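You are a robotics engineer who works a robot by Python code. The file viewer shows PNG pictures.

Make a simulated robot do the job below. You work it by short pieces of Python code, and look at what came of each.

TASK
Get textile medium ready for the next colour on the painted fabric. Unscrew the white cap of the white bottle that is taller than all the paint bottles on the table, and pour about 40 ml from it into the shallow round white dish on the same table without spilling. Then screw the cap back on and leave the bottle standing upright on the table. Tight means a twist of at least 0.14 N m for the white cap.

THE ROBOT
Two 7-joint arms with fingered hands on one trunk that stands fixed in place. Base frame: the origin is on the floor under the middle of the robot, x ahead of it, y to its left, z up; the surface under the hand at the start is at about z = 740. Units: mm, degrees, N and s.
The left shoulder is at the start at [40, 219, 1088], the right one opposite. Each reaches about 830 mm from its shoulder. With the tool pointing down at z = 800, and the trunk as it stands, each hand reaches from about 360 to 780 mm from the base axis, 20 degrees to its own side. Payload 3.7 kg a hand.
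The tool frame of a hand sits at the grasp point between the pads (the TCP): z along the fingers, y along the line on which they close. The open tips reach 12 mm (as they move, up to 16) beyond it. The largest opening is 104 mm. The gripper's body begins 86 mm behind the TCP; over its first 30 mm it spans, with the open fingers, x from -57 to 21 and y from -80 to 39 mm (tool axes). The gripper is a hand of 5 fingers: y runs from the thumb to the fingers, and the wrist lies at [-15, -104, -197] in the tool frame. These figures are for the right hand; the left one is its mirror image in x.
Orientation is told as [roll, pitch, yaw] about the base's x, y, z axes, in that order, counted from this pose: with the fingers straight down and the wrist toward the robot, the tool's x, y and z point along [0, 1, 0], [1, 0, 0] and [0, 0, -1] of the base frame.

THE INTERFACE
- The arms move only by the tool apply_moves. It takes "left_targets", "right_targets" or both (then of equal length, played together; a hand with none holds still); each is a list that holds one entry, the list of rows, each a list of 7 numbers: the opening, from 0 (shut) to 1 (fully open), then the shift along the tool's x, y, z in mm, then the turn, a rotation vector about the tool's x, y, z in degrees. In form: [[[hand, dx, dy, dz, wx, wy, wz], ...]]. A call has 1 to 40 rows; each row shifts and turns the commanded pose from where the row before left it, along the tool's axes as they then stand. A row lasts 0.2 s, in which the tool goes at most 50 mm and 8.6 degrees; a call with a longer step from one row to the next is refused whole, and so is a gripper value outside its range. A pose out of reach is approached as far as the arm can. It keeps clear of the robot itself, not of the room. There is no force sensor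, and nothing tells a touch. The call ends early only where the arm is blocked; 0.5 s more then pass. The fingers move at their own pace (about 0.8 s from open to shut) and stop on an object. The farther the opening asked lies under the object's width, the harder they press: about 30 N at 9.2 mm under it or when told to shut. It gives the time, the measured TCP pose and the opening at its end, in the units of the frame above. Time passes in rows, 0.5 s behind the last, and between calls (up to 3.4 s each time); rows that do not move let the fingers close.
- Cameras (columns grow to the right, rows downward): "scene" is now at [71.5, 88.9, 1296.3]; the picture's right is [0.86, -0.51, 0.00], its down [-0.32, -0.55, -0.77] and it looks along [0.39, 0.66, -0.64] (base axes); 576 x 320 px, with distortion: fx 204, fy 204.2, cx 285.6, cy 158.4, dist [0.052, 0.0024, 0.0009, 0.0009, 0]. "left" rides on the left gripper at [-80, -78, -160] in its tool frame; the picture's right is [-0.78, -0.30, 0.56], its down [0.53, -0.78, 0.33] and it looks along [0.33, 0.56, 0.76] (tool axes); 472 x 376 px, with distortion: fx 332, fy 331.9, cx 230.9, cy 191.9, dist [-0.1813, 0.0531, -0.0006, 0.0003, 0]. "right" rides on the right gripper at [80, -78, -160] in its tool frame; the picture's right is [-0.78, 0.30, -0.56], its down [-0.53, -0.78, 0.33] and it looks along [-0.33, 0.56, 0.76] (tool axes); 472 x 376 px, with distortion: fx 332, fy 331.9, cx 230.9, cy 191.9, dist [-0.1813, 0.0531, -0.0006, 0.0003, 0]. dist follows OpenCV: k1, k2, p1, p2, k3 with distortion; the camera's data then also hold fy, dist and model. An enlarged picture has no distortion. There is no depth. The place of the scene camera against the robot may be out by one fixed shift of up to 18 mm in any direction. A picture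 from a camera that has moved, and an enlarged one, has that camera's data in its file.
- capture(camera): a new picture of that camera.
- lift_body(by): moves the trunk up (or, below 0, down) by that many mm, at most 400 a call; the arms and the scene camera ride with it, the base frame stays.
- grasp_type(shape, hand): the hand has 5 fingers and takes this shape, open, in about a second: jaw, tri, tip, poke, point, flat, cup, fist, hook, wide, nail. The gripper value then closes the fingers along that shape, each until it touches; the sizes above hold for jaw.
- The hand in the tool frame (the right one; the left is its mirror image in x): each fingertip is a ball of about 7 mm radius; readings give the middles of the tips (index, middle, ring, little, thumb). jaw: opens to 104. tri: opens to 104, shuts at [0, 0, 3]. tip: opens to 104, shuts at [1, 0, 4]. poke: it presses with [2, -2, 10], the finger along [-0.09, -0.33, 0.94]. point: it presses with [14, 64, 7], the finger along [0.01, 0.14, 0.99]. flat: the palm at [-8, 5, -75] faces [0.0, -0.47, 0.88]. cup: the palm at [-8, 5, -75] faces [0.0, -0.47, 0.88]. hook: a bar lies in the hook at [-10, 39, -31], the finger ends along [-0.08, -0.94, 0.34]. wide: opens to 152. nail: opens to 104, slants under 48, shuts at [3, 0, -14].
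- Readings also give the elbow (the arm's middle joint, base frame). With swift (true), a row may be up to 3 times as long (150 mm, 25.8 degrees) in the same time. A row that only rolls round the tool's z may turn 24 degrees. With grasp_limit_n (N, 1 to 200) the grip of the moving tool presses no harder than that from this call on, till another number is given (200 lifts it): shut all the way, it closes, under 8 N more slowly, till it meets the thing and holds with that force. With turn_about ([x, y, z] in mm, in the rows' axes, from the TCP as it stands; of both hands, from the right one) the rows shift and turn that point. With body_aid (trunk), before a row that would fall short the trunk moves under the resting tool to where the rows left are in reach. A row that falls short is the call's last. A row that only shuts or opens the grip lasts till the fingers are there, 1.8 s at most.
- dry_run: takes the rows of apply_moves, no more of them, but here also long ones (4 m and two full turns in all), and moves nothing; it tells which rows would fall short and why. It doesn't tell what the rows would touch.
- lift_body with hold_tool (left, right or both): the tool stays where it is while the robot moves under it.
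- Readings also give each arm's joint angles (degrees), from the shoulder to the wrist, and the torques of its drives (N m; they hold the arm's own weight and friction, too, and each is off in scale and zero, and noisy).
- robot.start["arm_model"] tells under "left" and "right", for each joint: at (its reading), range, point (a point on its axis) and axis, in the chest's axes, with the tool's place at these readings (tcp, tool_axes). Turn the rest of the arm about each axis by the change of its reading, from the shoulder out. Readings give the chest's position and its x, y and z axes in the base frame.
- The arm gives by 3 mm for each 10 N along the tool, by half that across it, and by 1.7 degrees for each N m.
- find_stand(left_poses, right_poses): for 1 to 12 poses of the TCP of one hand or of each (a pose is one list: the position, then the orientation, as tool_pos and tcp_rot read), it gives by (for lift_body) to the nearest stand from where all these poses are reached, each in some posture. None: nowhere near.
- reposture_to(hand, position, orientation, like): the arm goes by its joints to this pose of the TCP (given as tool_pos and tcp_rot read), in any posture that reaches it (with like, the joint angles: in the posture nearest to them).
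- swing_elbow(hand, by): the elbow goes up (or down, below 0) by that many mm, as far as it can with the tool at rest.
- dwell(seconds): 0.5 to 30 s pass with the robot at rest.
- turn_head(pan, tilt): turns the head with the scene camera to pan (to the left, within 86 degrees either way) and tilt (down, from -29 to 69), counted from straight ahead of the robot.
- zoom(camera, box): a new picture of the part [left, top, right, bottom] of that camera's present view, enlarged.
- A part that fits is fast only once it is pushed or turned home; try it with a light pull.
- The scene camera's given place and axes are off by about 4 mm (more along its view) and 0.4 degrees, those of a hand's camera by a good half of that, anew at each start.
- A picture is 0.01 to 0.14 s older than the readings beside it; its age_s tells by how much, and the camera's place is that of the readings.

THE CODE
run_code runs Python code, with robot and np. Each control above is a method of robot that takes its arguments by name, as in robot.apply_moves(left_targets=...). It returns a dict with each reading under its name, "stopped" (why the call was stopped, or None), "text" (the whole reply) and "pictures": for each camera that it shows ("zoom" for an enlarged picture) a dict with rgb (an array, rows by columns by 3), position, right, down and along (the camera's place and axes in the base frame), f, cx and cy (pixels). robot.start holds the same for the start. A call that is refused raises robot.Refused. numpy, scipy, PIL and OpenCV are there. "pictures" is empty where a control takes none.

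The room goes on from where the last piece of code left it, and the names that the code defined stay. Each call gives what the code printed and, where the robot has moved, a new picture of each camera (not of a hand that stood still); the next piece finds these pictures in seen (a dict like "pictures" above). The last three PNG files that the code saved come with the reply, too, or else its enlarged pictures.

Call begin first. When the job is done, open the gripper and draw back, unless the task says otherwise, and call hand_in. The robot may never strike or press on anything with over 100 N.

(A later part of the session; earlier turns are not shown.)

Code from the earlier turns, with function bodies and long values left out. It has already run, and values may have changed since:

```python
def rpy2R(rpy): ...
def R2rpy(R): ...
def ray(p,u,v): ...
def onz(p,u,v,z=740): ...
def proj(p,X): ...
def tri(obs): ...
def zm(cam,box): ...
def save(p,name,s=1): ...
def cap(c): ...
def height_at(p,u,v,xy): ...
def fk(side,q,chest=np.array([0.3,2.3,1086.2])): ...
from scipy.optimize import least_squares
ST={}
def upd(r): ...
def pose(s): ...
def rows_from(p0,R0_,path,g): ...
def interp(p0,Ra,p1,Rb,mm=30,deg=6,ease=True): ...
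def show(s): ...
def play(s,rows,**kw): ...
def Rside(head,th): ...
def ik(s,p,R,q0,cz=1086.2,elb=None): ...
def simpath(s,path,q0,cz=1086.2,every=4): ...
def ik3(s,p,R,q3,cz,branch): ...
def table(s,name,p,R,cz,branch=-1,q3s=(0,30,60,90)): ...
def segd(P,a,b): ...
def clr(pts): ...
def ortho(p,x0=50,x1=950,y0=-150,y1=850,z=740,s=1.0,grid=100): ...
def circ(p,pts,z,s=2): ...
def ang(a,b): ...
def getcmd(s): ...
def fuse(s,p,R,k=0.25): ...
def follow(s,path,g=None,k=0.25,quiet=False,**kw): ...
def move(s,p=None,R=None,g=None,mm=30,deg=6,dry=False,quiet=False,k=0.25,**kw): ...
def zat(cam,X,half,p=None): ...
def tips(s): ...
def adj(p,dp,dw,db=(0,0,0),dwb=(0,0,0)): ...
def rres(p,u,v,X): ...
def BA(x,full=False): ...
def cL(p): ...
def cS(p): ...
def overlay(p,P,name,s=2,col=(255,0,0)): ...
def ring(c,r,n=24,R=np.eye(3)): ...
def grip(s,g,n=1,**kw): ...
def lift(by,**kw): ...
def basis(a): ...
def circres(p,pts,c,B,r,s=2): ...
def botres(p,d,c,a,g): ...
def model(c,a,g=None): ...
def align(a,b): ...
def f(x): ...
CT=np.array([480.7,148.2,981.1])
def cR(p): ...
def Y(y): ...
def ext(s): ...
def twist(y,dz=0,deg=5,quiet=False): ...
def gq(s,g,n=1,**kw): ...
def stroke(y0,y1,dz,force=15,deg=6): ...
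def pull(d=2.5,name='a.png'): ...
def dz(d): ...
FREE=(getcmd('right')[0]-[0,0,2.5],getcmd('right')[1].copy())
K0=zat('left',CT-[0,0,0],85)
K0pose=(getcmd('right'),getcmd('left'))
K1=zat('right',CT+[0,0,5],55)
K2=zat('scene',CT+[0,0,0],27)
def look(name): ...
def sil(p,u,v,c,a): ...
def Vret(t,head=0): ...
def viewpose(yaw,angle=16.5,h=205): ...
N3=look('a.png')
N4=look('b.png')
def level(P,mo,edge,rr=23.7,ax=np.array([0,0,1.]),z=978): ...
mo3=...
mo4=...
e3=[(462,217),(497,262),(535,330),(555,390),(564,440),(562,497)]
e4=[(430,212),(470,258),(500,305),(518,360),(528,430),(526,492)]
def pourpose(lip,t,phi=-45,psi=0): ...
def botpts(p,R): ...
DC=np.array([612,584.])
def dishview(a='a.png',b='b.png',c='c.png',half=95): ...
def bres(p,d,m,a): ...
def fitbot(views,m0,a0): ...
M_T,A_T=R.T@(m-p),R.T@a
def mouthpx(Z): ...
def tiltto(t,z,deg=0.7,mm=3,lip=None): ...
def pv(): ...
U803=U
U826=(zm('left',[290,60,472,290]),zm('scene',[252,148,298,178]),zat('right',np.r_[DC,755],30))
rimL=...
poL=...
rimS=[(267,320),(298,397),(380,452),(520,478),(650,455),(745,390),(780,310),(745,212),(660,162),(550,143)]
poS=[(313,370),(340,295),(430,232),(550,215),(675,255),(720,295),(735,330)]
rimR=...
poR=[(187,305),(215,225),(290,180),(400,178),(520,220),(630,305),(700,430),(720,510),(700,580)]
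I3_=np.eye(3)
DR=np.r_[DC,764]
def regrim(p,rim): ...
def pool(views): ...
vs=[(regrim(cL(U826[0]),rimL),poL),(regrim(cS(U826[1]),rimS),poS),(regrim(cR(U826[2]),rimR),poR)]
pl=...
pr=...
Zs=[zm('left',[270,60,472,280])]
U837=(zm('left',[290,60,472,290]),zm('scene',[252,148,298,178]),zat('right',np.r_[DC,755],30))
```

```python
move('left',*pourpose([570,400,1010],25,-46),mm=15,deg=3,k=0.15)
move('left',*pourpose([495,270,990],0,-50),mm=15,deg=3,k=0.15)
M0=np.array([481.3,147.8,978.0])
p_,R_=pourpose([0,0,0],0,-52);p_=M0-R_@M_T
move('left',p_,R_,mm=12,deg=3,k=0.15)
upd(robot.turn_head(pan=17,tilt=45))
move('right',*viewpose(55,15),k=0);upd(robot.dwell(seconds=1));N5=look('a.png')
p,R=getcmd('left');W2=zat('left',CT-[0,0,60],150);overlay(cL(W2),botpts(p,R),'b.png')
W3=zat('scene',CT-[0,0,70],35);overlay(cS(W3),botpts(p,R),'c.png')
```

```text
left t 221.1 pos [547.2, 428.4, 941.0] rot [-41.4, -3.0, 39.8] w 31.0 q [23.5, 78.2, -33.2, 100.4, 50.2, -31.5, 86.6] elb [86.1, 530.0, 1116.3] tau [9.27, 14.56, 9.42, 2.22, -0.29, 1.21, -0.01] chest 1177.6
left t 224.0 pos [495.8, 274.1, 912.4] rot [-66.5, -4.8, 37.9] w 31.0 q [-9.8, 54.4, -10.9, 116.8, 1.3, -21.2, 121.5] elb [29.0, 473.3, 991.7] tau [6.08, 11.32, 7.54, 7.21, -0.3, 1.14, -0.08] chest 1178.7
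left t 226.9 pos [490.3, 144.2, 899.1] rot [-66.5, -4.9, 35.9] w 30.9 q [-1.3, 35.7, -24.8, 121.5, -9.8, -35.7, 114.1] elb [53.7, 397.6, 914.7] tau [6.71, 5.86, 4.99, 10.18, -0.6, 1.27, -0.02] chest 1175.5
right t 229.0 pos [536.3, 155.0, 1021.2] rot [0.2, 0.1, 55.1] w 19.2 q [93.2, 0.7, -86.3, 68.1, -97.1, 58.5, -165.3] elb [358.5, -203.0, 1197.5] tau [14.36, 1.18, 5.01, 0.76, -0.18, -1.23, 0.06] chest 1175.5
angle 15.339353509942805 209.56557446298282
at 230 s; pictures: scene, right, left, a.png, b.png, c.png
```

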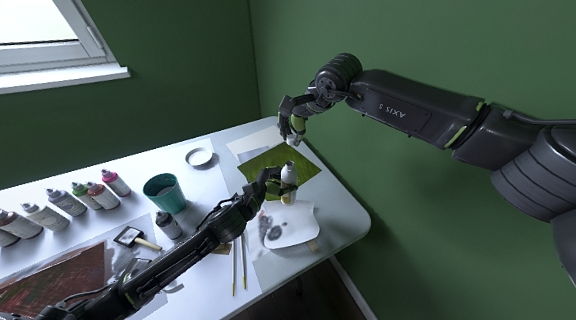

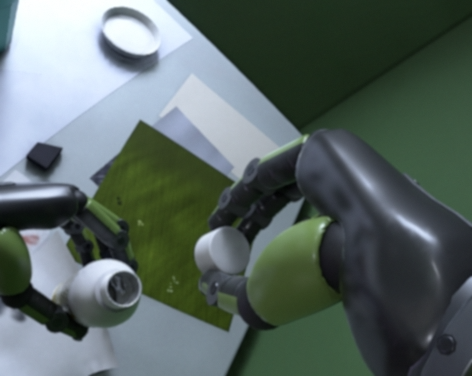

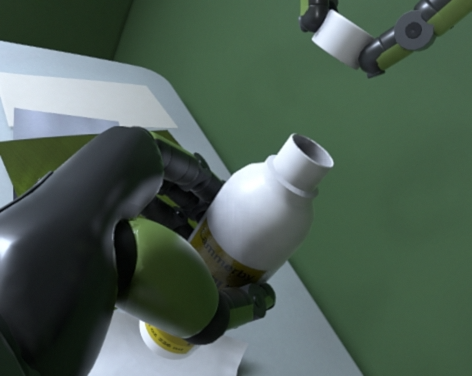

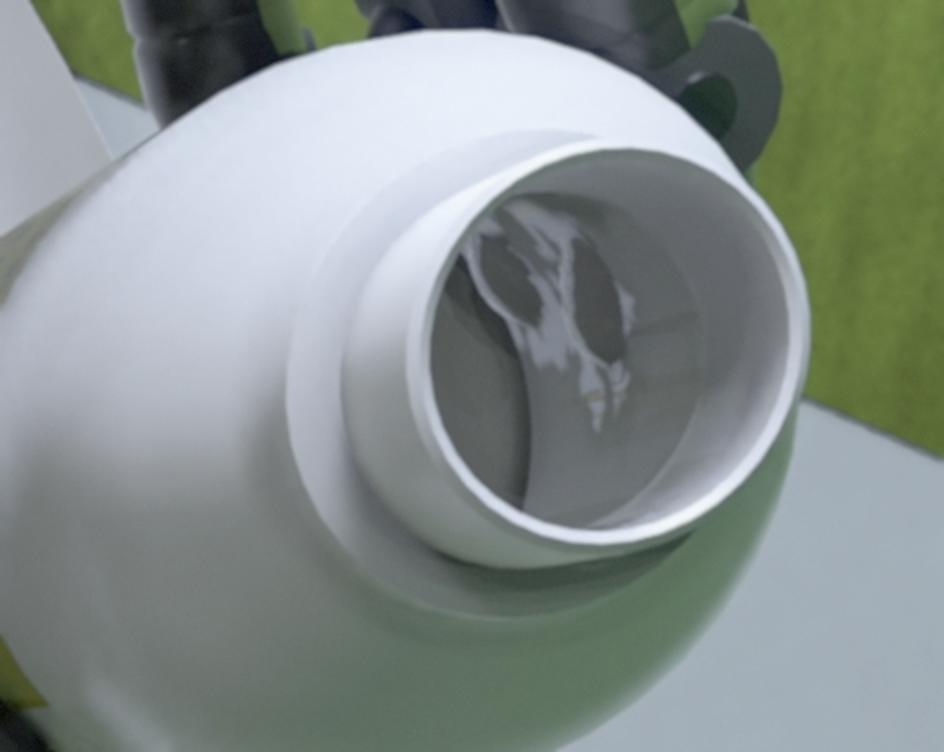

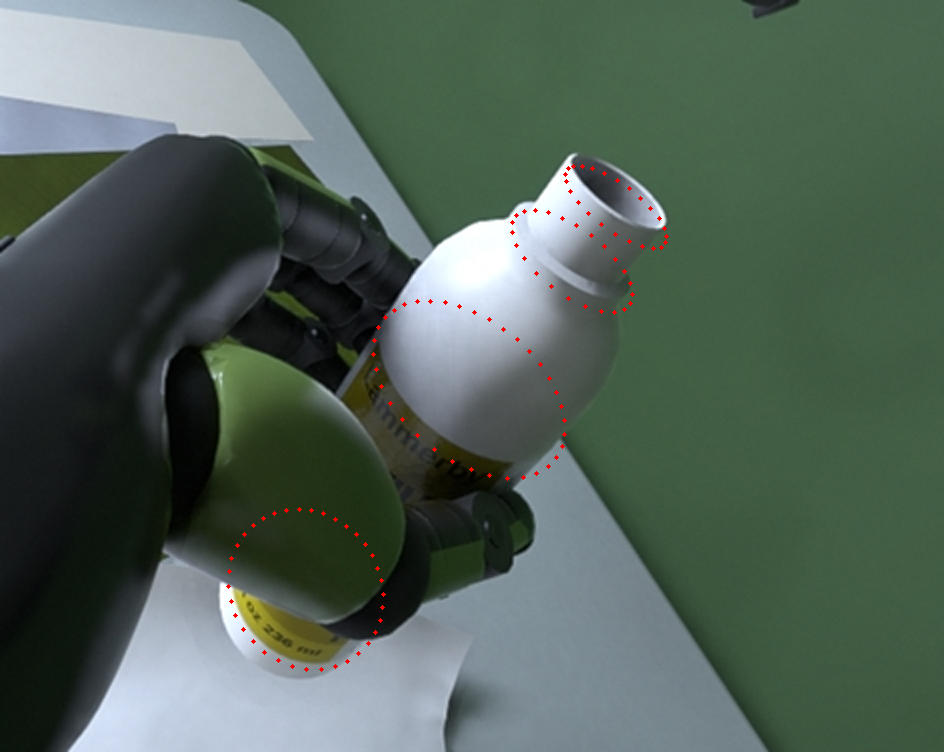

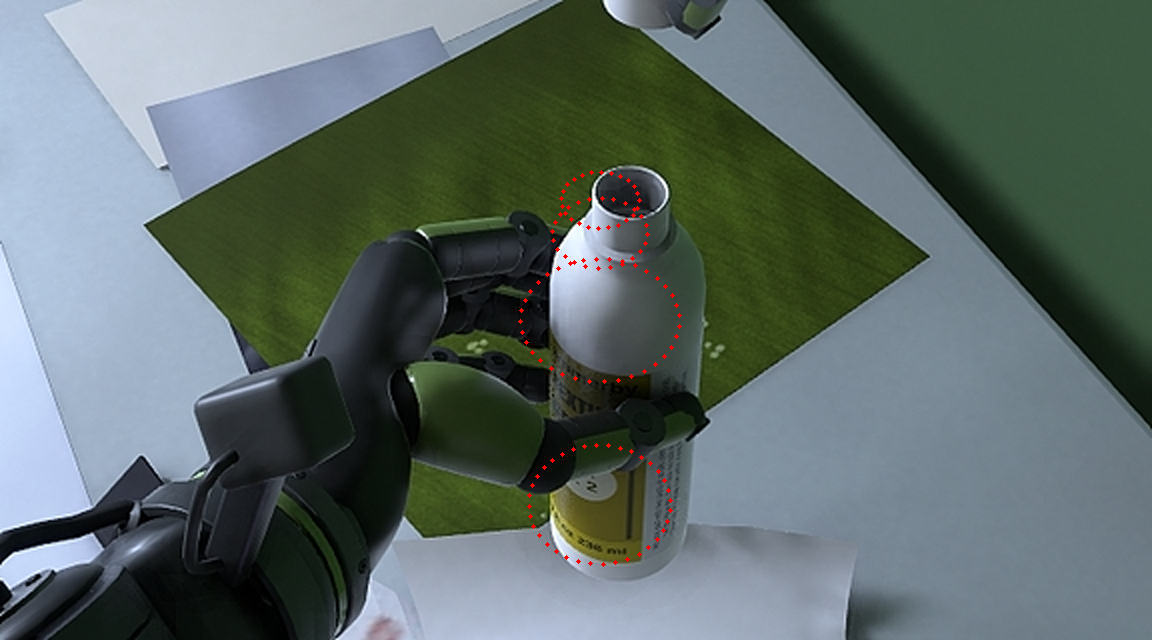

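```python
move('right',[485,148,1030],Y(55),k=0)
X1=zat('right',CT-[0,0,70],70);overlay(cR(X1),botpts(p,R),'a.png')
move('right',[485,148,1030],Y(-22),k=0)
X2=zat('right',CT-[0,0,70],70);overlay(cR(X2),botpts(p,R),'b.png')
X3=zat('left',CT-[0,0,60],130);save(X3,'c.png',2);show('left')
```

```text
right t 230.8 pos [483.6, 146.7, 1028.1] rot [0.1, -0.1, 54.9] w 19.2 q [95.3, 5.8, -87.6, 84.1, -101.4, 59.7, -152.4] elb [356.2, -229.7, 1206.1] tau [14.05, 0.46, 5.7, -0.67, -0.21, -0.83, -0.04] chest 1175.5
right t 234.0 pos [484.1, 146.8, 1028.8] rot [0.0, 0.0, -22.0] w 18.4 q [102.3, -14.7, -94.6, 71.2, -111.7, 97.4, -74.3] elb [335.4, -118.3, 1237.5] tau [12.65, 2.83, 4.56, -1.9, -0.5, 0.37, 0.01] chest 1175.7
left t 234.0 pos [490.8, 144.0, 899.5] rot [-66.5, -4.9, 35.9] w 30.9 q [-1.0, 35.6, -24.9, 121.4, -9.7, -35.9, 114.0] elb [54.7, 396.4, 915.5] tau [6.79, 5.15, 5.15, 9.6, -0.53, 1.18, -0.06] chest 1175.7
at 234 s; pictures: scene, right, a.png, b.png, c.png
```

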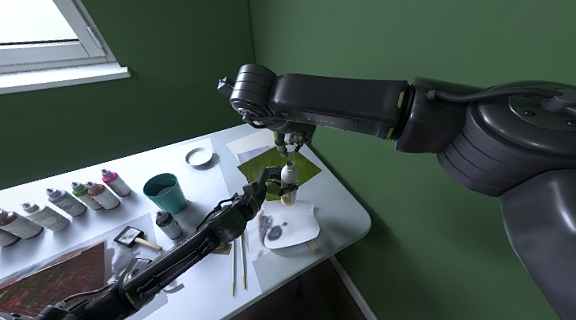

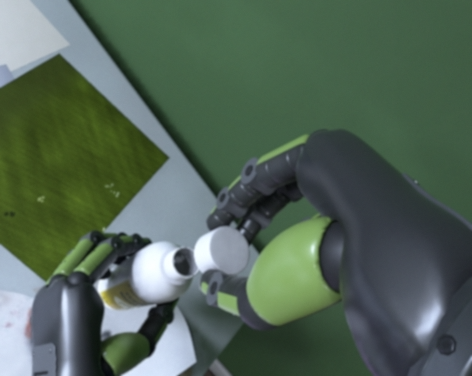

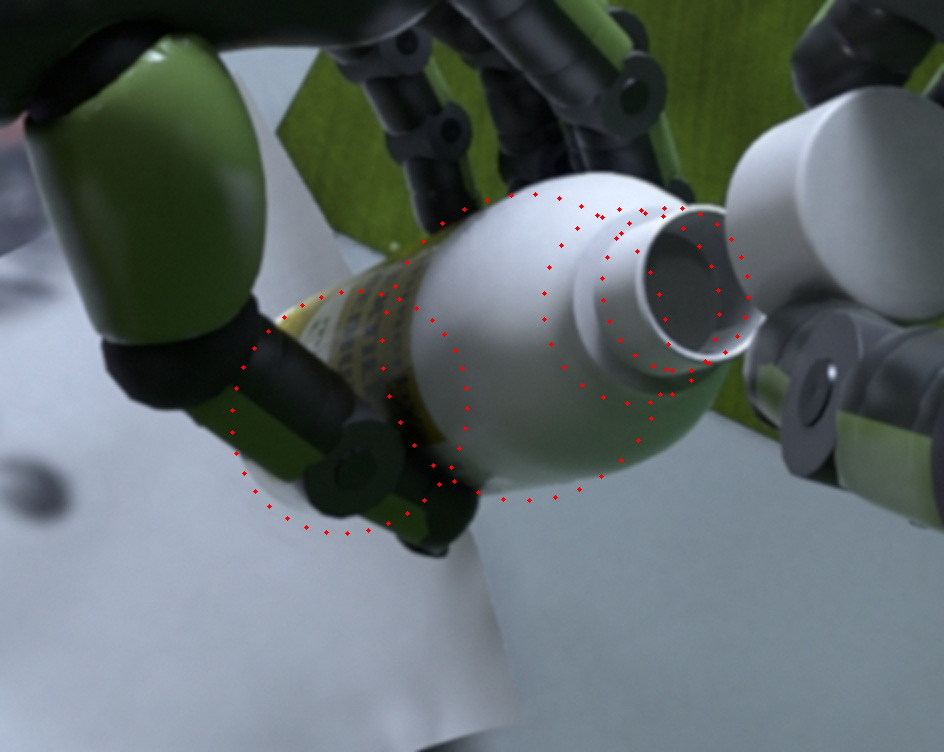

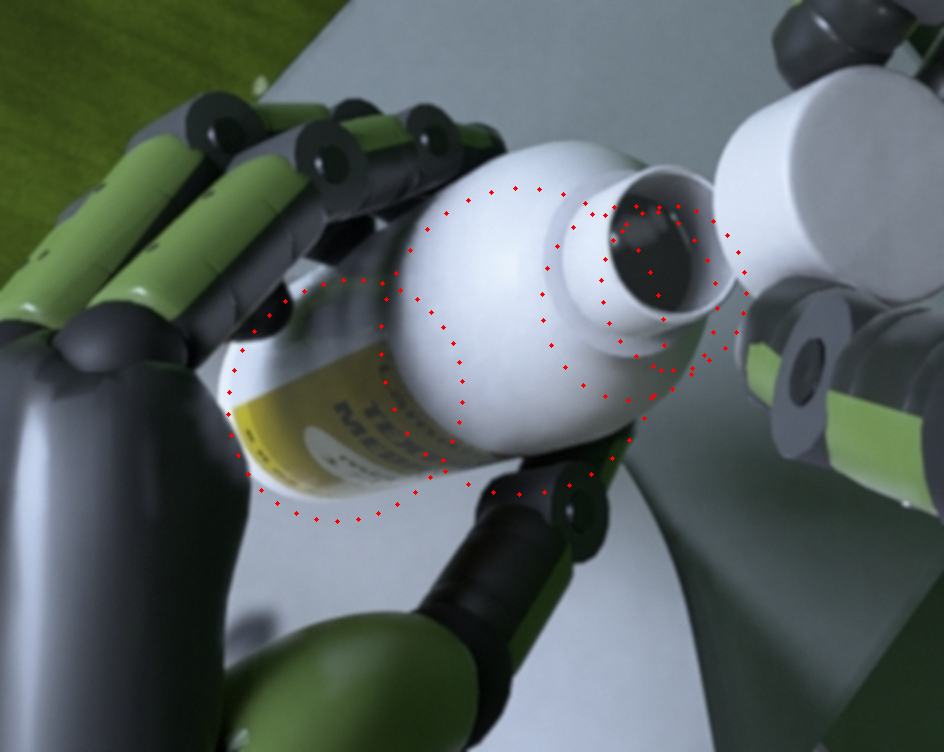

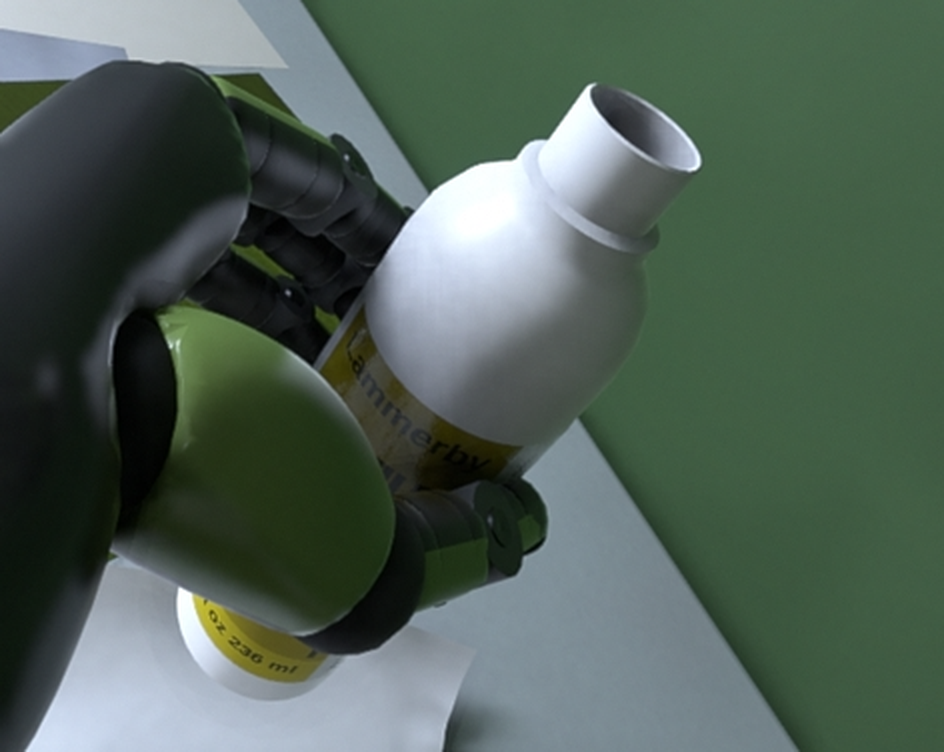

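```python
x1=dict(mo=[(637,275),(655,225),(700,203),(660,335),(710,362),(750,348)],co=[(575,290),(590,240),(635,208),(590,350),(630,385)],l1=[(440,250),(415,290),(413,370),(440,437)])
x2=dict(mo=[(607,240),(622,190),(665,165),(705,180),(630,295),(675,321),(715,311)],co=[(545,255),(560,310),(610,351)],l1=[(388,342),(410,395),(455,440),(495,457)],l2=[(236,407),(255,455),(295,490)])
x3=dict(mo=[(590,85),(591,105),(625,145),(680,174),(701,165),(685,128),(640,93)],co=[(521,152),(526,180),(562,220),(610,247),(650,249)],l1=[(362,305),(372,350),(408,398),(460,432),(522,447)],l2=[(192,596),(203,635),(240,670),(300,681)])
m,a=fitbot([(cR(X1),x1,0.4,0.8),(cR(X2),x2,0.4,0.8),(cL(X3),x3,0.3,1.2)],M0,np.array([0,0,1.]));print(np.degrees(a[:2]))
mo5=[(418,345),(445,250),(515,178),(610,147),(705,172),(775,245),(797,340),(770,440),(695,512),(595,538),(500,510),(438,440)]
level(N5,mo5,[(462,258),(495,310),(520,360),(530,430),(526,500)],ax=a)
```

```text
chi2 58.8 62 mouth [486.34 148.13 979.28] tilt 0.77 az 16.5 [ 0.06 -0.21  0.03 -0.04  1.   -0.46  0.91 -0.82  2.04]
[0.74 0.22]
[487.78 147.67 978.  ] 10.59 [96.27 97.8  97.44 98.84 99.66] 98.0
at 234 s; pictures: none, as the robot has not moved
```

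```python
p0,Ra=getcmd('left');Q=align(a,np.array([0,0,1.]));Mt=np.array([480.9,148.0,979.0])
move('left',Mt+Q@(p0-m),Q@Ra,deg=0.5,mm=3,k=0)
p,R=getcmd('left');M_T,A_T=R.T@(Mt-p),R.T@np.array([0,0,1.]);print(M_T,A_T)
move('right',*viewpose(-15,14),k=0);upd(robot.dwell(seconds=25));N6=look('a.png')
move('right',*viewpose(20,14),k=0);N7=look('b.png')
move('right',*viewpose(55,14),k=0);N8=look('c.png')
```

```text
left t 234.8 pos [485.8, 142.0, 897.5] rot [-66.8, -5.5, 35.9] w 30.9 q [-2.5, 35.1, -24.3, 121.8, -11.2, -34.8, 114.0] elb [47.8, 395.0, 912.4] tau [7.13, 5.13, 4.88, 9.17, -0.55, 1.17, 0.0] chest 1175.7
[-71.03   7.05 -36.01] [-0.91  0.1  -0.39]
right t 235.7 pos [511.6, 94.4, 1021.3] rot [-0.2, 0.2, -14.7] w 18.1 q [101.9, -3.2, -96.1, 81.0, -113.8, 91.0, -81.1] elb [349.0, -179.6, 1240.7] tau [13.4, 1.97, 4.64, -1.61, -0.54, 0.32, 0.03] chest 1176.9
angle 14.432842111976363 208.99581335519616
right t 262.6 pos [535.0, 123.0, 1021.9] rot [0.2, 0.2, 19.9] w 19.2 q [97.6, 2.1, -91.9, 79.1, -114.4, 70.6, -117.3] elb [357.0, -210.7, 1219.0] tau [13.79, 0.77, 5.4, -0.68, -0.46, -0.59, 0.02] chest 1177.7
angle 14.356359461554321 210.67902126220352
right t 264.5 pos [542.5, 155.8, 1021.1] rot [0.2, -0.1, 55.0] w 19.9 q [92.6, -0.1, -85.5, 66.3, -97.3, 58.8, -166.6] elb [355.7, -201.0, 1194.7] tau [14.62, 0.44, 5.31, 0.93, -0.12, -1.21, 0.04] chest 1177.7
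angle 13.84120227995154 209.07089706604302
at 265 s; pictures: scene, right, left, a.png, b.png, c.png
```

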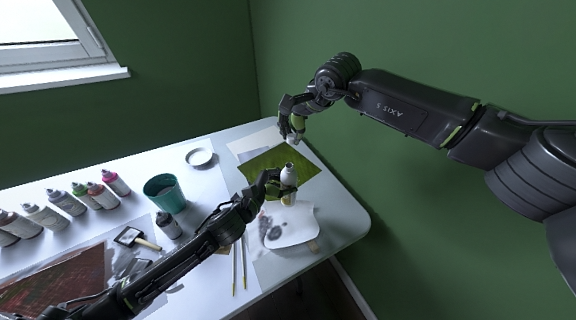

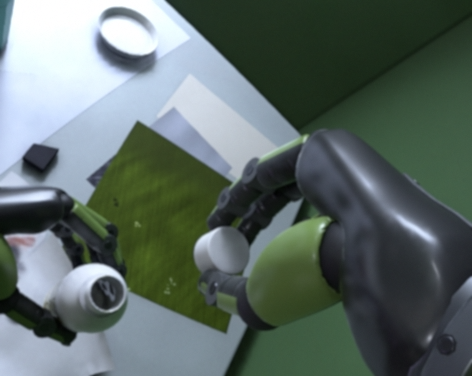

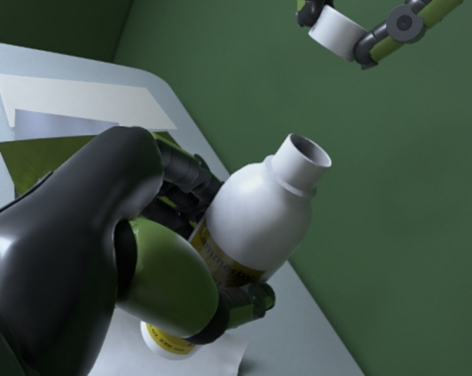

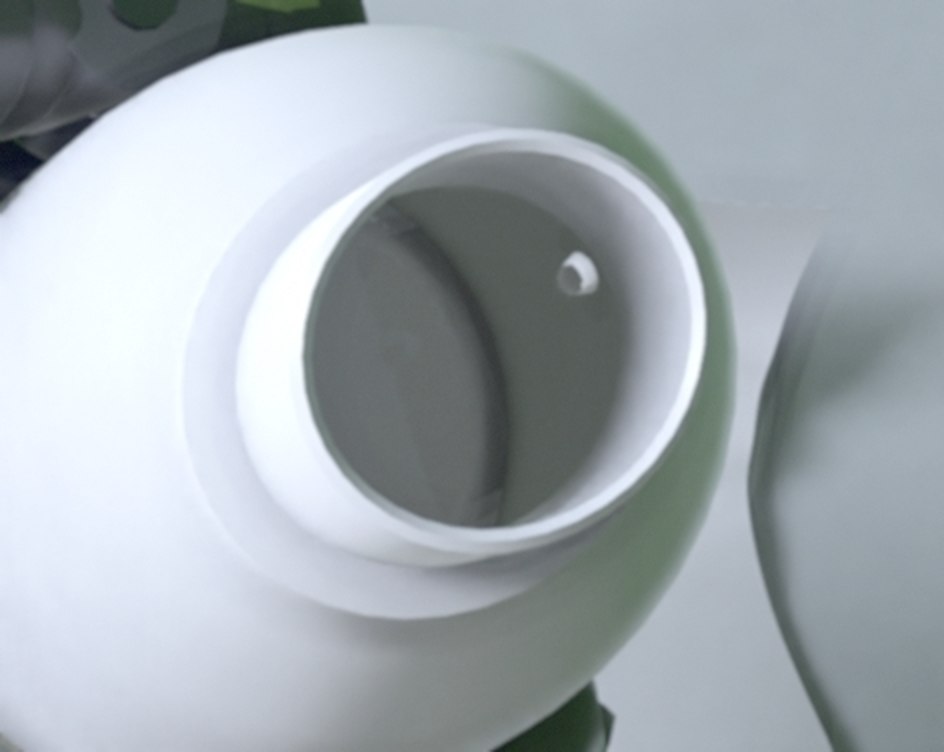

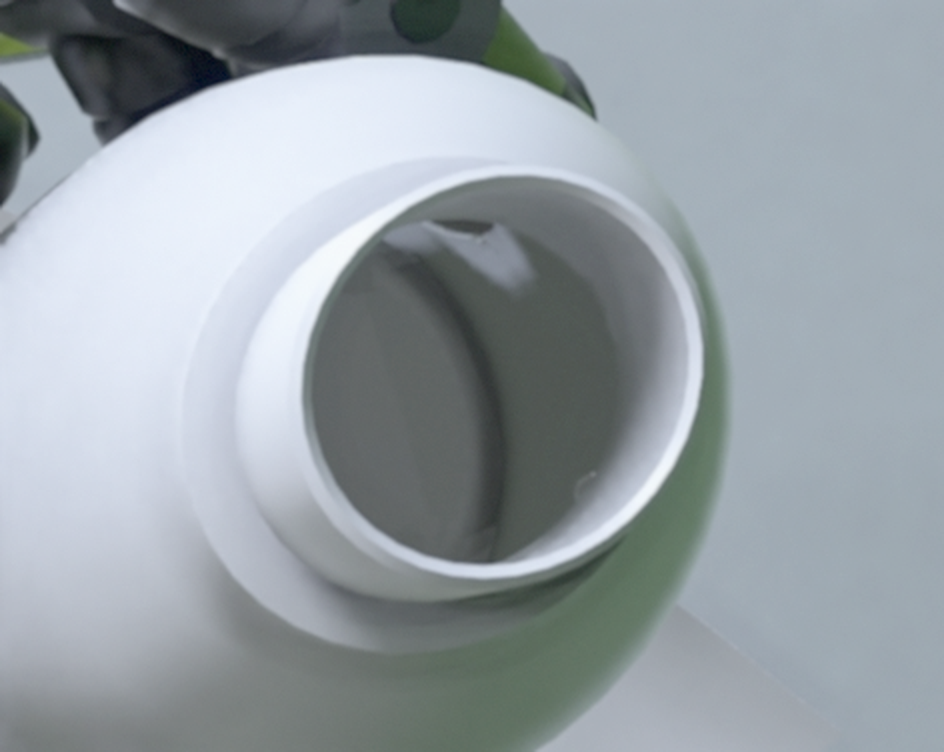

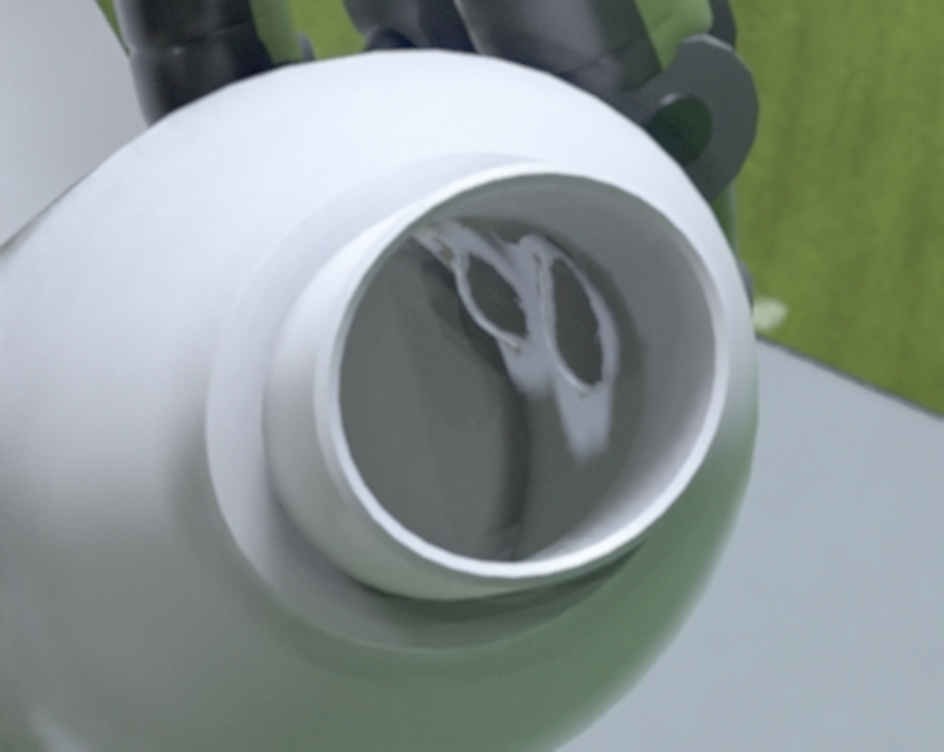

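```python
mo6=[(306,350),(333,245),(405,168),(505,134),(605,158),(675,232),(700,335),(672,438),(598,510),(495,535),(395,508),(330,437)]
mo7=[(306,385),(333,280),(405,203),(505,172),(600,195),(672,268),(697,370),(668,472),(592,543),(492,570),(395,545),(330,475)]
mo8=[(328,385),(355,280),(430,200),(530,169),(625,193),(697,268),(722,370),(692,472),(615,543),(512,569),(415,543),(352,475)]
ls=[level(N6,mo6,[(392,202),(450,260),(492,330),(511,410),(508,480),(499,522)],z=979),
level(N7,mo7,[(420,258),(465,312),(498,380),(509,450),(503,520),(495,555)],z=979),
level(N8,mo8,[(490,345),(518,395),(529,450),(524,510),(513,555)],z=979)]
print('drop',np.mean(ls)-69.5,'ml',(np.mean(ls)-69.5)*np.pi*23.7**2/1000)
```

```text
[481.89 147.33 979.  ] 10.56 [96.48 96.34 94.83 93.66 93.13 92.72] 94.5
[480.78 146.83 979.  ] 10.5 [97.84 96.9  95.35 94.72 94.33 93.87] 95.5
[482.79 146.96 979.  ] 10.5 [102.48  98.99  97.5   97.6   97.6 ] 98.8
drop 26.786797447335047 ml 47.26801431956216
at 265 s; pictures: none, as the robot has not moved
```

```python
from scipy.ndimage import map_coordinates,gaussian_filter
def refine(P,pts,c,w=7):
    im=gaussian_filter(P['rgb'].astype(float),(0.8,0.8,0));out=[]
    for u,v in pts:
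        n=np.array([u,v],float)-c;n/=np.linalg.norm(n);t=np.array([-n[1],n[0]]);s=np.arange(-w,w+.1,0.5)
        pr=np.zeros((len(s),3))
        for k in(-4,0,4):
            q=(np.array([u,v])+np.outer(s,n)+k*t)/2-.25
            pr+=np.stack([map_coordinates(im[...,j],[q[:,1],q[:,0]],order=1,mode='nearest') for j in range(3)],1)
        g=np.linalg.norm(np.gradient(pr,axis=0),axis=1);out.append(tuple(np.array([u,v])+s[np.argmax(g)]*n))
    return out
VW=[(N3,0,mo3,[(177,410),(215,550),(300,622),(400,645)],[(10,210),(100,135),(230,72),(350,56),(600,160),(715,400),(690,545),(620,660)],e3),
(N4,0,mo4,[(143,410),(165,520),(240,605),(350,638)],[(10,174),(100,105),(230,55),(330,46),(450,65),(560,130),(682,400),(665,520),(590,660),(495,738)],e4),
(N6,1,mo6,[(181,400),(210,520),(290,592),(410,618)],[(10,192),(110,110),(260,42),(620,115),(700,215),(737,370),(715,500),(640,630),(510,740)],[(392,202),(450,260),(492,330),(511,410),(508,480),(499,522)]),
(N7,1,mo7,[(181,420),(210,540),(290,625),(400,652)],[(20,218),(120,135),(260,70),(390,55),(510,75),(731,400),(700,560),(620,685),(550,742)],[(420,258),(465,312),(498,380),(509,450),(503,520),(495,555)]),
(N8,1,mo8,[(206,420),(235,540),(320,622),(430,650)],[(10,243),(130,135),(280,66),(420,48),(540,70),(650,135),(758,400),(735,540),(660,665),(570,742)],[(518,395),(529,450),(524,510),(513,555)])]
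VW=[(cR(P),k,mo_,refine(P,co,np.array([430,390.]),4),refine(P,si,np.array([340,430.])),ed) for P,k,mo_,co,si,ed in VW]
sg=np.arange(19,70,0.5)
def f(x):
    Rb,s0,pw,rm,rc,sc=x[:6];e=[];prof=Rb-(Rb-14.3)*np.clip((s0-sg)/(s0-18.4),0,1)**pw
    for i,(P,k,mo_,co,si,ed) in enumerate(VW):
        a=np.array([x[6+2*k],x[7+2*k],1]);B=basis(a);a=B[:,2];c=x[12+3*i:15+3*i]
        e+=[circres(P,mo_,c,B,rm)/0.12,circres(P,co,c-sc*a,B,rc)/0.15,circres(P,ed,c-x[10+k]*a,B,Rb-0.8)/0.3,[(c[2]-978.5)/1.0]]
        for u,v in si:
            o,d=ray(P,u/2-.25,v/2-.25);o=B.T@(o-c);d=B.T@d;t=(-sg-o[2])/d[2];rr=np.linalg.norm(o[:2]+np.outer(t,d[:2]),axis=1);e.append([np.min(rr-prof)/0.12])
    e.append([(sc-14.8)/0.4,(s0-42)/6,(pw-2.5)/1]);e.append(x[6:10]/0.01)
    return np.concatenate(e)
s_=least_squares(f,np.r_[24.5,42,2.5,10.8,14.3,14.8,0,0,0,0,70,95,np.tile([481,147.5,978.5],5)],loss='soft_l1',x_scale=np.r_[1,5,1,1,1,1,[.01]*4,3,3,np.ones(15)]);x=s_.x
print(2*s_.cost,len(s_.fun),x[:6],np.degrees(x[6:10]),x[10:12]);print(x[12:].reshape(5,3));print('ml',(x[11]-x[10])*np.pi*(x[0]-.8)**2/1000)
```

```text
180.3328409412893 166 [23.72 43.31  2.81 10.58 14.07 14.86] [ 0.63  0.6   0.91 -0.04] [65.68 88.08]
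[[480.31 147.75 980.62]
 [479.24 148.29 981.19]
 [482.03 147.34 978.23]
 [481.06 146.72 978.01]
 [483.11 147.04 978.  ]]
ml 36.966336540497956
at 265 s; pictures: none, as the robot has not moved
```

```python
move('right',[481.5,147.5,1025],Y(55),k=0,quiet=True)
move('right',[481.5,147.5,1001],Y(55),mm=8,k=0)
K3=zat('left',CT,85);save(K3,'a.png',2)
K4=zat('right',CT+[0,0,5],55);save(K4,'b.png',2)
K5=zat('scene',CT+[0,0,0],27);save(K5,'c.png',2)
```

```text
right t 266.8 pos [480.9, 147.0, 1001.5] rot [0.2, 0.0, 54.9] w 19.9 q [92.3, 6.1, -88.9, 85.3, -104.8, 58.0, -150.9] elb [358.0, -232.9, 1190.1] tau [13.27, -0.15, 5.75, -0.16, -0.17, -1.05, -0.02] chest 1176.4
at 267 s; pictures: scene, right, a.png, b.png, c.png
```

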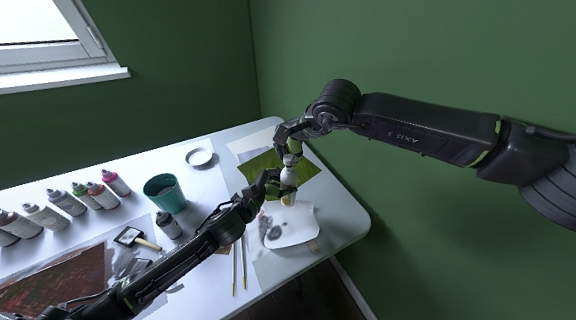

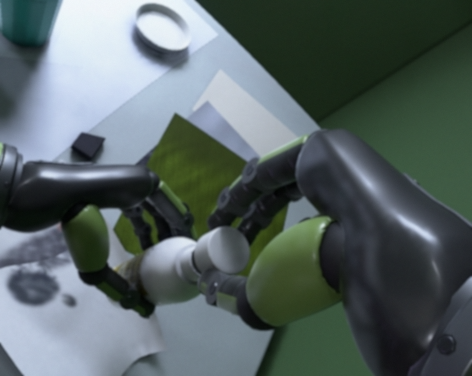

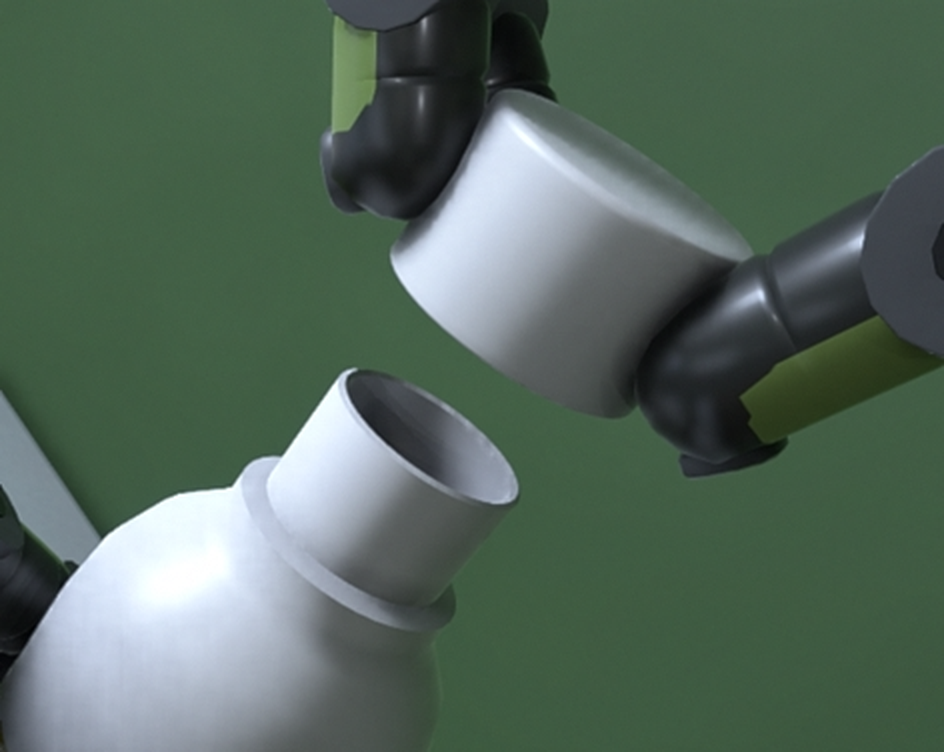

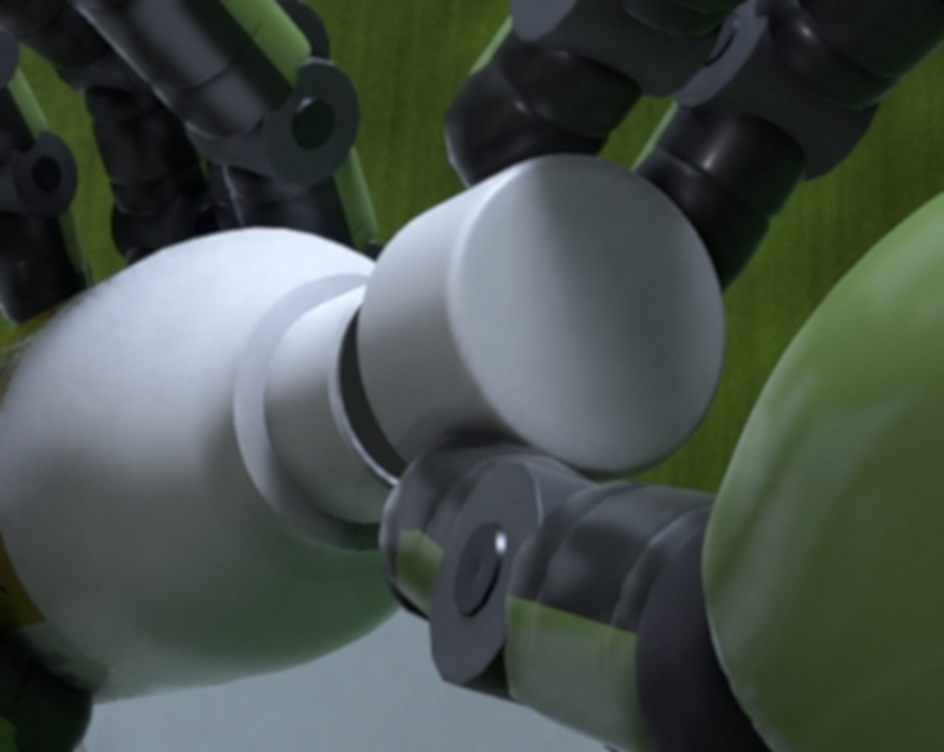

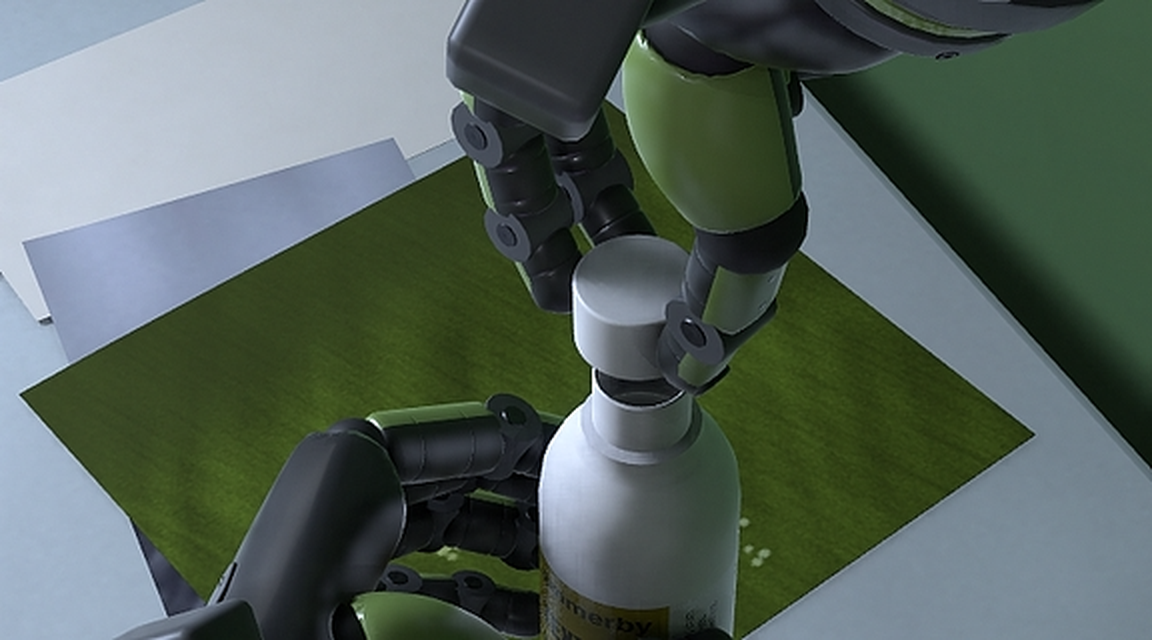

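```python
def relfit(views):
    def f(x):
        m=x[:3];c=m+x[3:6];Bc=basis(np.array([x[6],x[7],1]));Bm=basis(np.array([x[8],x[9],1]));e=[x[6:8]/0.05,x[8:10]/0.015]
        for i,(P,d,sg,so) in enumerate(views):
            o=x[10+3*i:13+3*i];Pp=adj(P,o,[0,0,0]);e.append(o/so)
            e+=[circres(Pp,d['mo'],m,Bm,11.4)/sg,circres(Pp,d['co'],m-14.8*Bm[:,2],Bm,14.3)/sg,circres(Pp,d['cb'],c,Bc,14.3)/sg,circres(Pp,d['ct'],c+17.3*Bc[:,2],Bc,14.0)/sg/1.5]
        return np.concatenate(e)
    s=least_squares(f,np.r_[481,148,978,0,0,12,np.zeros(4+3*len(views))],loss='soft_l1');x=s.x
    print(round(2*s.cost),len(s.fun),'mouth',x[:3],'cap bottom rel',x[3:6],'cap tilt',np.degrees(x[6:8]),'bottle tilt',np.degrees(x[8:10]));return x
k0=dict(mo=[(355,327),(352,345),(390,405),(450,460),(497,481),(506,468),(475,405),(410,350)],co=[(232,420),(240,470),(290,535),(360,583),(410,592),(426,570)],cb=[(421,230),(445,280),(500,340),(570,395),(620,413)],ct=[(555,85),(572,130),(625,195),(690,250),(765,275),(730,215),(650,140)])
k1=dict(mo=[(310,375),(322,320),(360,275),(330,435),(395,488)],co=[(219,400),(240,320),(310,273),(245,480),(320,540)],cb=[(367,330),(382,265),(385,410),(418,465)],ct=[(460,280),(490,195),(570,154),(680,200),(734,330),(700,435),(630,472),(505,405)])
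k2=dict(mo=[(583,375),(600,398),(635,408),(672,395)],co=[(572,425),(595,455),(635,466),(680,450),(695,425)],cb=[(573,330),(600,365),(640,375)],ct=[(571,272),(595,238),(635,229),(680,245),(595,305),(640,317)])
k3=dict(mo=[(350,368),(340,382),(362,425),(430,480),(500,505),(520,492),(490,435),(420,385)],co=[(242,478),(255,525),(310,585),(380,622),(435,629),(456,605)],cb=[(390,258),(420,307),(490,365),(560,403),(620,416)],ct=[(503,89),(515,125),(575,185),(650,235),(750,255),(700,195),(600,122)])
k4=dict(mo=[(330,380),(345,325),(350,440),(392,485)],co=[(233,405),(255,325),(330,277),(260,490),(335,545)],cb=[(357,335),(372,270),(378,415),(405,462)],ct=[(450,285),(480,197),(560,154),(670,200),(724,330),(690,437),(620,473),(495,408)])
k5=dict(mo=[(592,378),(607,397),(640,406),(680,396)],co=[(580,422),(602,452),(640,463),(685,447),(700,420)],cb=[(574,338),(602,370),(640,380)],ct=[(573,280),(597,246),(637,236),(685,252),(597,313),(640,324)])
xa=relfit([(cL(K0),k0,0.25,1.5),(cR(K1),k1,0.25,1.5),(cS(K2),k2,0.35,4)])
xb=relfit([(cL(K3),k3,0.25,1.5),(cR(K4),k4,0.25,1.5),(cS(K5),k5,0.35,4)])
print(K0pose[0][0],getcmd('right')[0],FREE[0])
```

```text
69 79 mouth [479.64 148.36 977.5 ] cap bottom rel [ 1.88 -0.28 13.48] cap tilt [-2.11  1.72] bottle tilt [0.49 0.92]
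50 78 mouth [482.99 147.04 974.28] cap bottom rel [-1.25  0.63 14.46] cap tilt [-1.64  1.13] bottle tilt [0.63 0.19]
[ 480.67  148.01 1002.58] [ 481.5  147.5 1001. ] [480.67 148.01 978.08]
at 267 s; pictures: none, as the robot has not moved
```

```python
pR,RR=getcmd('right');mouth=xb[:3].copy();cb_T=RR.T@(mouth+xb[3:6]-pR);ca=np.array([np.radians(-1.7),np.radians(1.2),1]);ca_T=RR.T@(ca/np.linalg.norm(ca))
ba=np.array([np.radians(0.6),np.radians(0.15),1]);ba/=np.linalg.norm(ba)
def cappose(rel,yaw):
    R=Y(yaw);R=align(R@ca_T,ba)@R;return mouth+ba*rel-R@cb_T,R
move('right',*cappose(4,55),mm=4,deg=1,k=0)
K6=zat('left',CT-[0,0,8],70);save(K6,'a.png',2)
move('right',*cappose(-9,55),mm=3,k=0);show('left')
K7=zat('left',CT-[0,0,8],70);save(K7,'b.png',2)
K8=zat('right',CT-[0,0,10],55);save(K8,'c.png',2)
```

```text
right t 268.0 pos [481.6, 145.8, 989.2] rot [2.4, 0.4, 55.0] w 19.6 q [90.6, 6.4, -88.8, 83.9, -103.3, 57.0, -152.8] elb [357.9, -234.7, 1182.4] tau [13.71, 1.06, 5.53, 0.62, -0.27, -1.09, 0.01] chest 1176.4
right t 269.6 pos [483.6, 144.6, 976.2] rot [2.2, 0.5, 55.1] w 18.0 q [89.4, 6.2, -89.6, 83.7, -104.5, 55.9, -152.6] elb [357.6, -235.7, 1175.0] tau [13.68, -0.43, 5.68, 0.25, -0.23, -1.14, -0.01] chest 1176.4
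left t 269.6 pos [485.9, 142.0, 897.5] rot [-66.8, -5.5, 35.9] w 28.8 q [-2.6, 35.2, -24.2, 121.7, -11.2, -34.7, 114.1] elb [44.1, 395.7, 913.8] tau [6.83, 5.6, 4.42, 9.64, -0.52, 1.19, 0.0] chest 1176.4
at 270 s; pictures: scene, right, a.png, b.png, c.png
```

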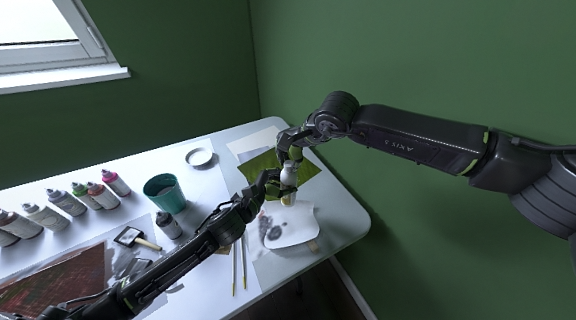

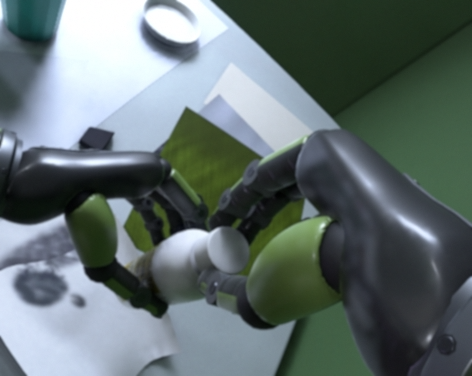

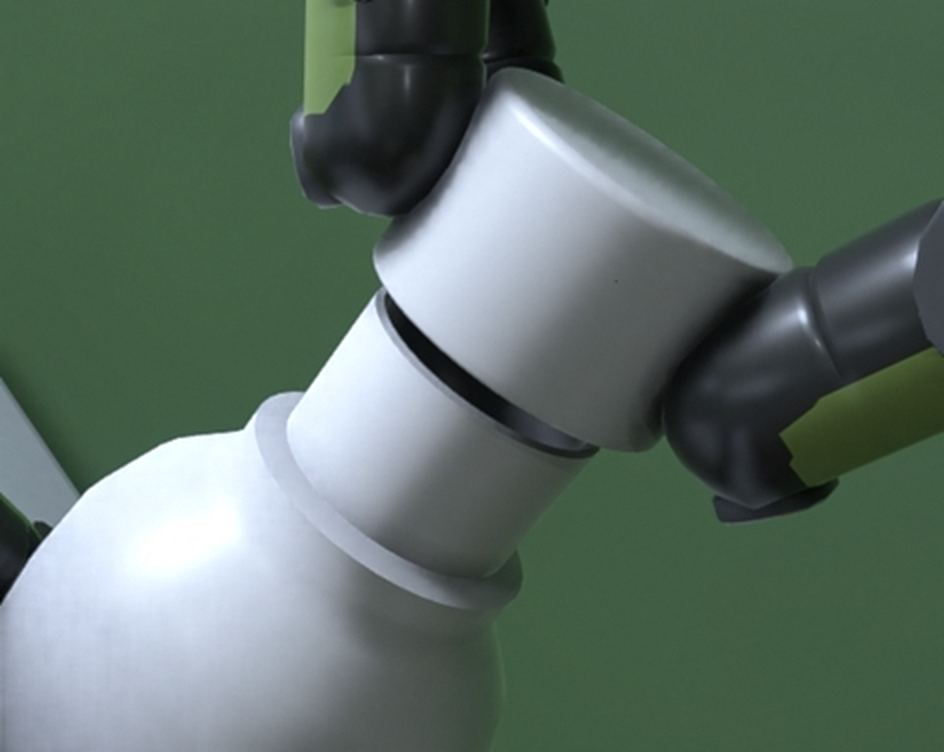

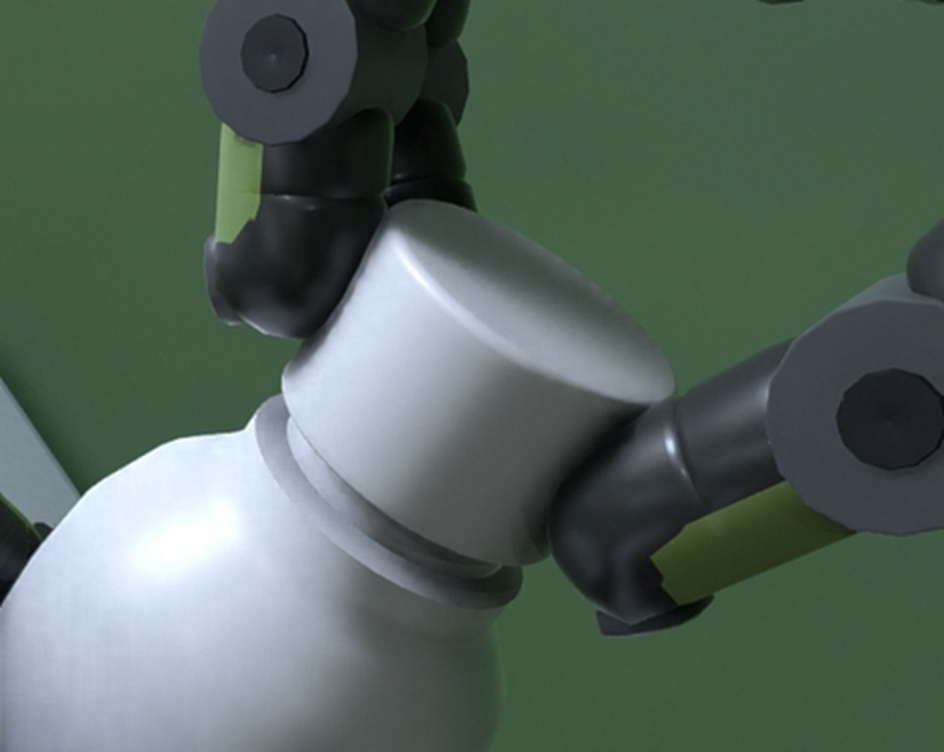

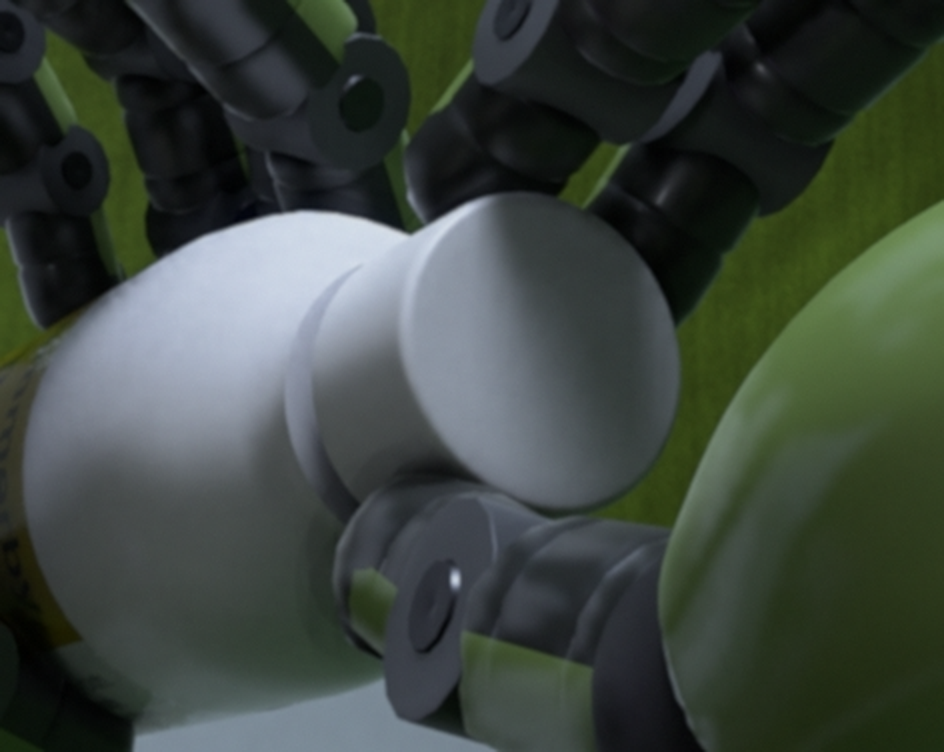

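```python
print(ST['left_fingertips'])
move('right',*cappose(-11.8,55),mm=1,k=0);show('left')
K9=zat('left',CT-[0,0,8],70);save(K9,'a.png',2)
ys=np.linspace(55,-22,17)[1:]
follow('right',[cappose(-11.8-0.9*(55-y)/77,y) for y in ys],k=0);show('left')
K10=zat('left',CT-[0,0,8],70);save(K10,'b.png',2)
K11=zat('right',CT-[0,0,10],55);save(K11,'c.png',2)
```

```text
[[-4.6, 23.9, 4.7], [11.3, 25.4, 5.0], [28.4, 22.4, 0.7], [42.7, 18.6, -10.9], [-1.5, -28.1, 3.2]]
right t 270.7 pos [483.1, 146.7, 975.0] rot [2.2, 0.4, 55.1] w 18.0 q [89.2, 6.3, -89.8, 83.9, -104.8, 55.7, -152.4] elb [357.5, -234.0, 1170.7] tau [13.14, 1.07, 4.99, 0.88, -0.23, -0.73, 0.0] chest 1176.4
left t 270.7 pos [486.0, 142.1, 897.0] rot [-66.8, -5.4, 35.9] w 28.8 q [-2.5, 35.2, -24.2, 121.6, -11.2, -34.7, 114.1] elb [48.2, 396.8, 911.6] tau [6.66, 4.63, 5.3, 10.28, -0.79, 1.44, 0.01] chest 1176.4
right t 274.3 pos [482.7, 146.4, 972.4] rot [1.8, 0.7, -22.1] w 18.6 q [91.6, -13.1, -93.3, 74.2, -122.5, 97.4, -71.2] elb [343.7, -124.3, 1187.3] tau [11.72, 0.61, 4.18, -0.39, -0.39, 0.21, 0.06] chest 1178.8
left t 274.3 pos [486.6, 143.7, 897.8] rot [-66.9, -5.4, 35.7] w 28.8 q [-2.6, 34.9, -24.3, 121.2, -11.4, -34.3, 114.1] elb [46.3, 393.5, 913.8] tau [7.8, 5.02, 4.89, 11.17, -0.62, 1.74, 0.03] chest 1178.8
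at 274 s; pictures: scene, right, a.png, b.png, c.png
```

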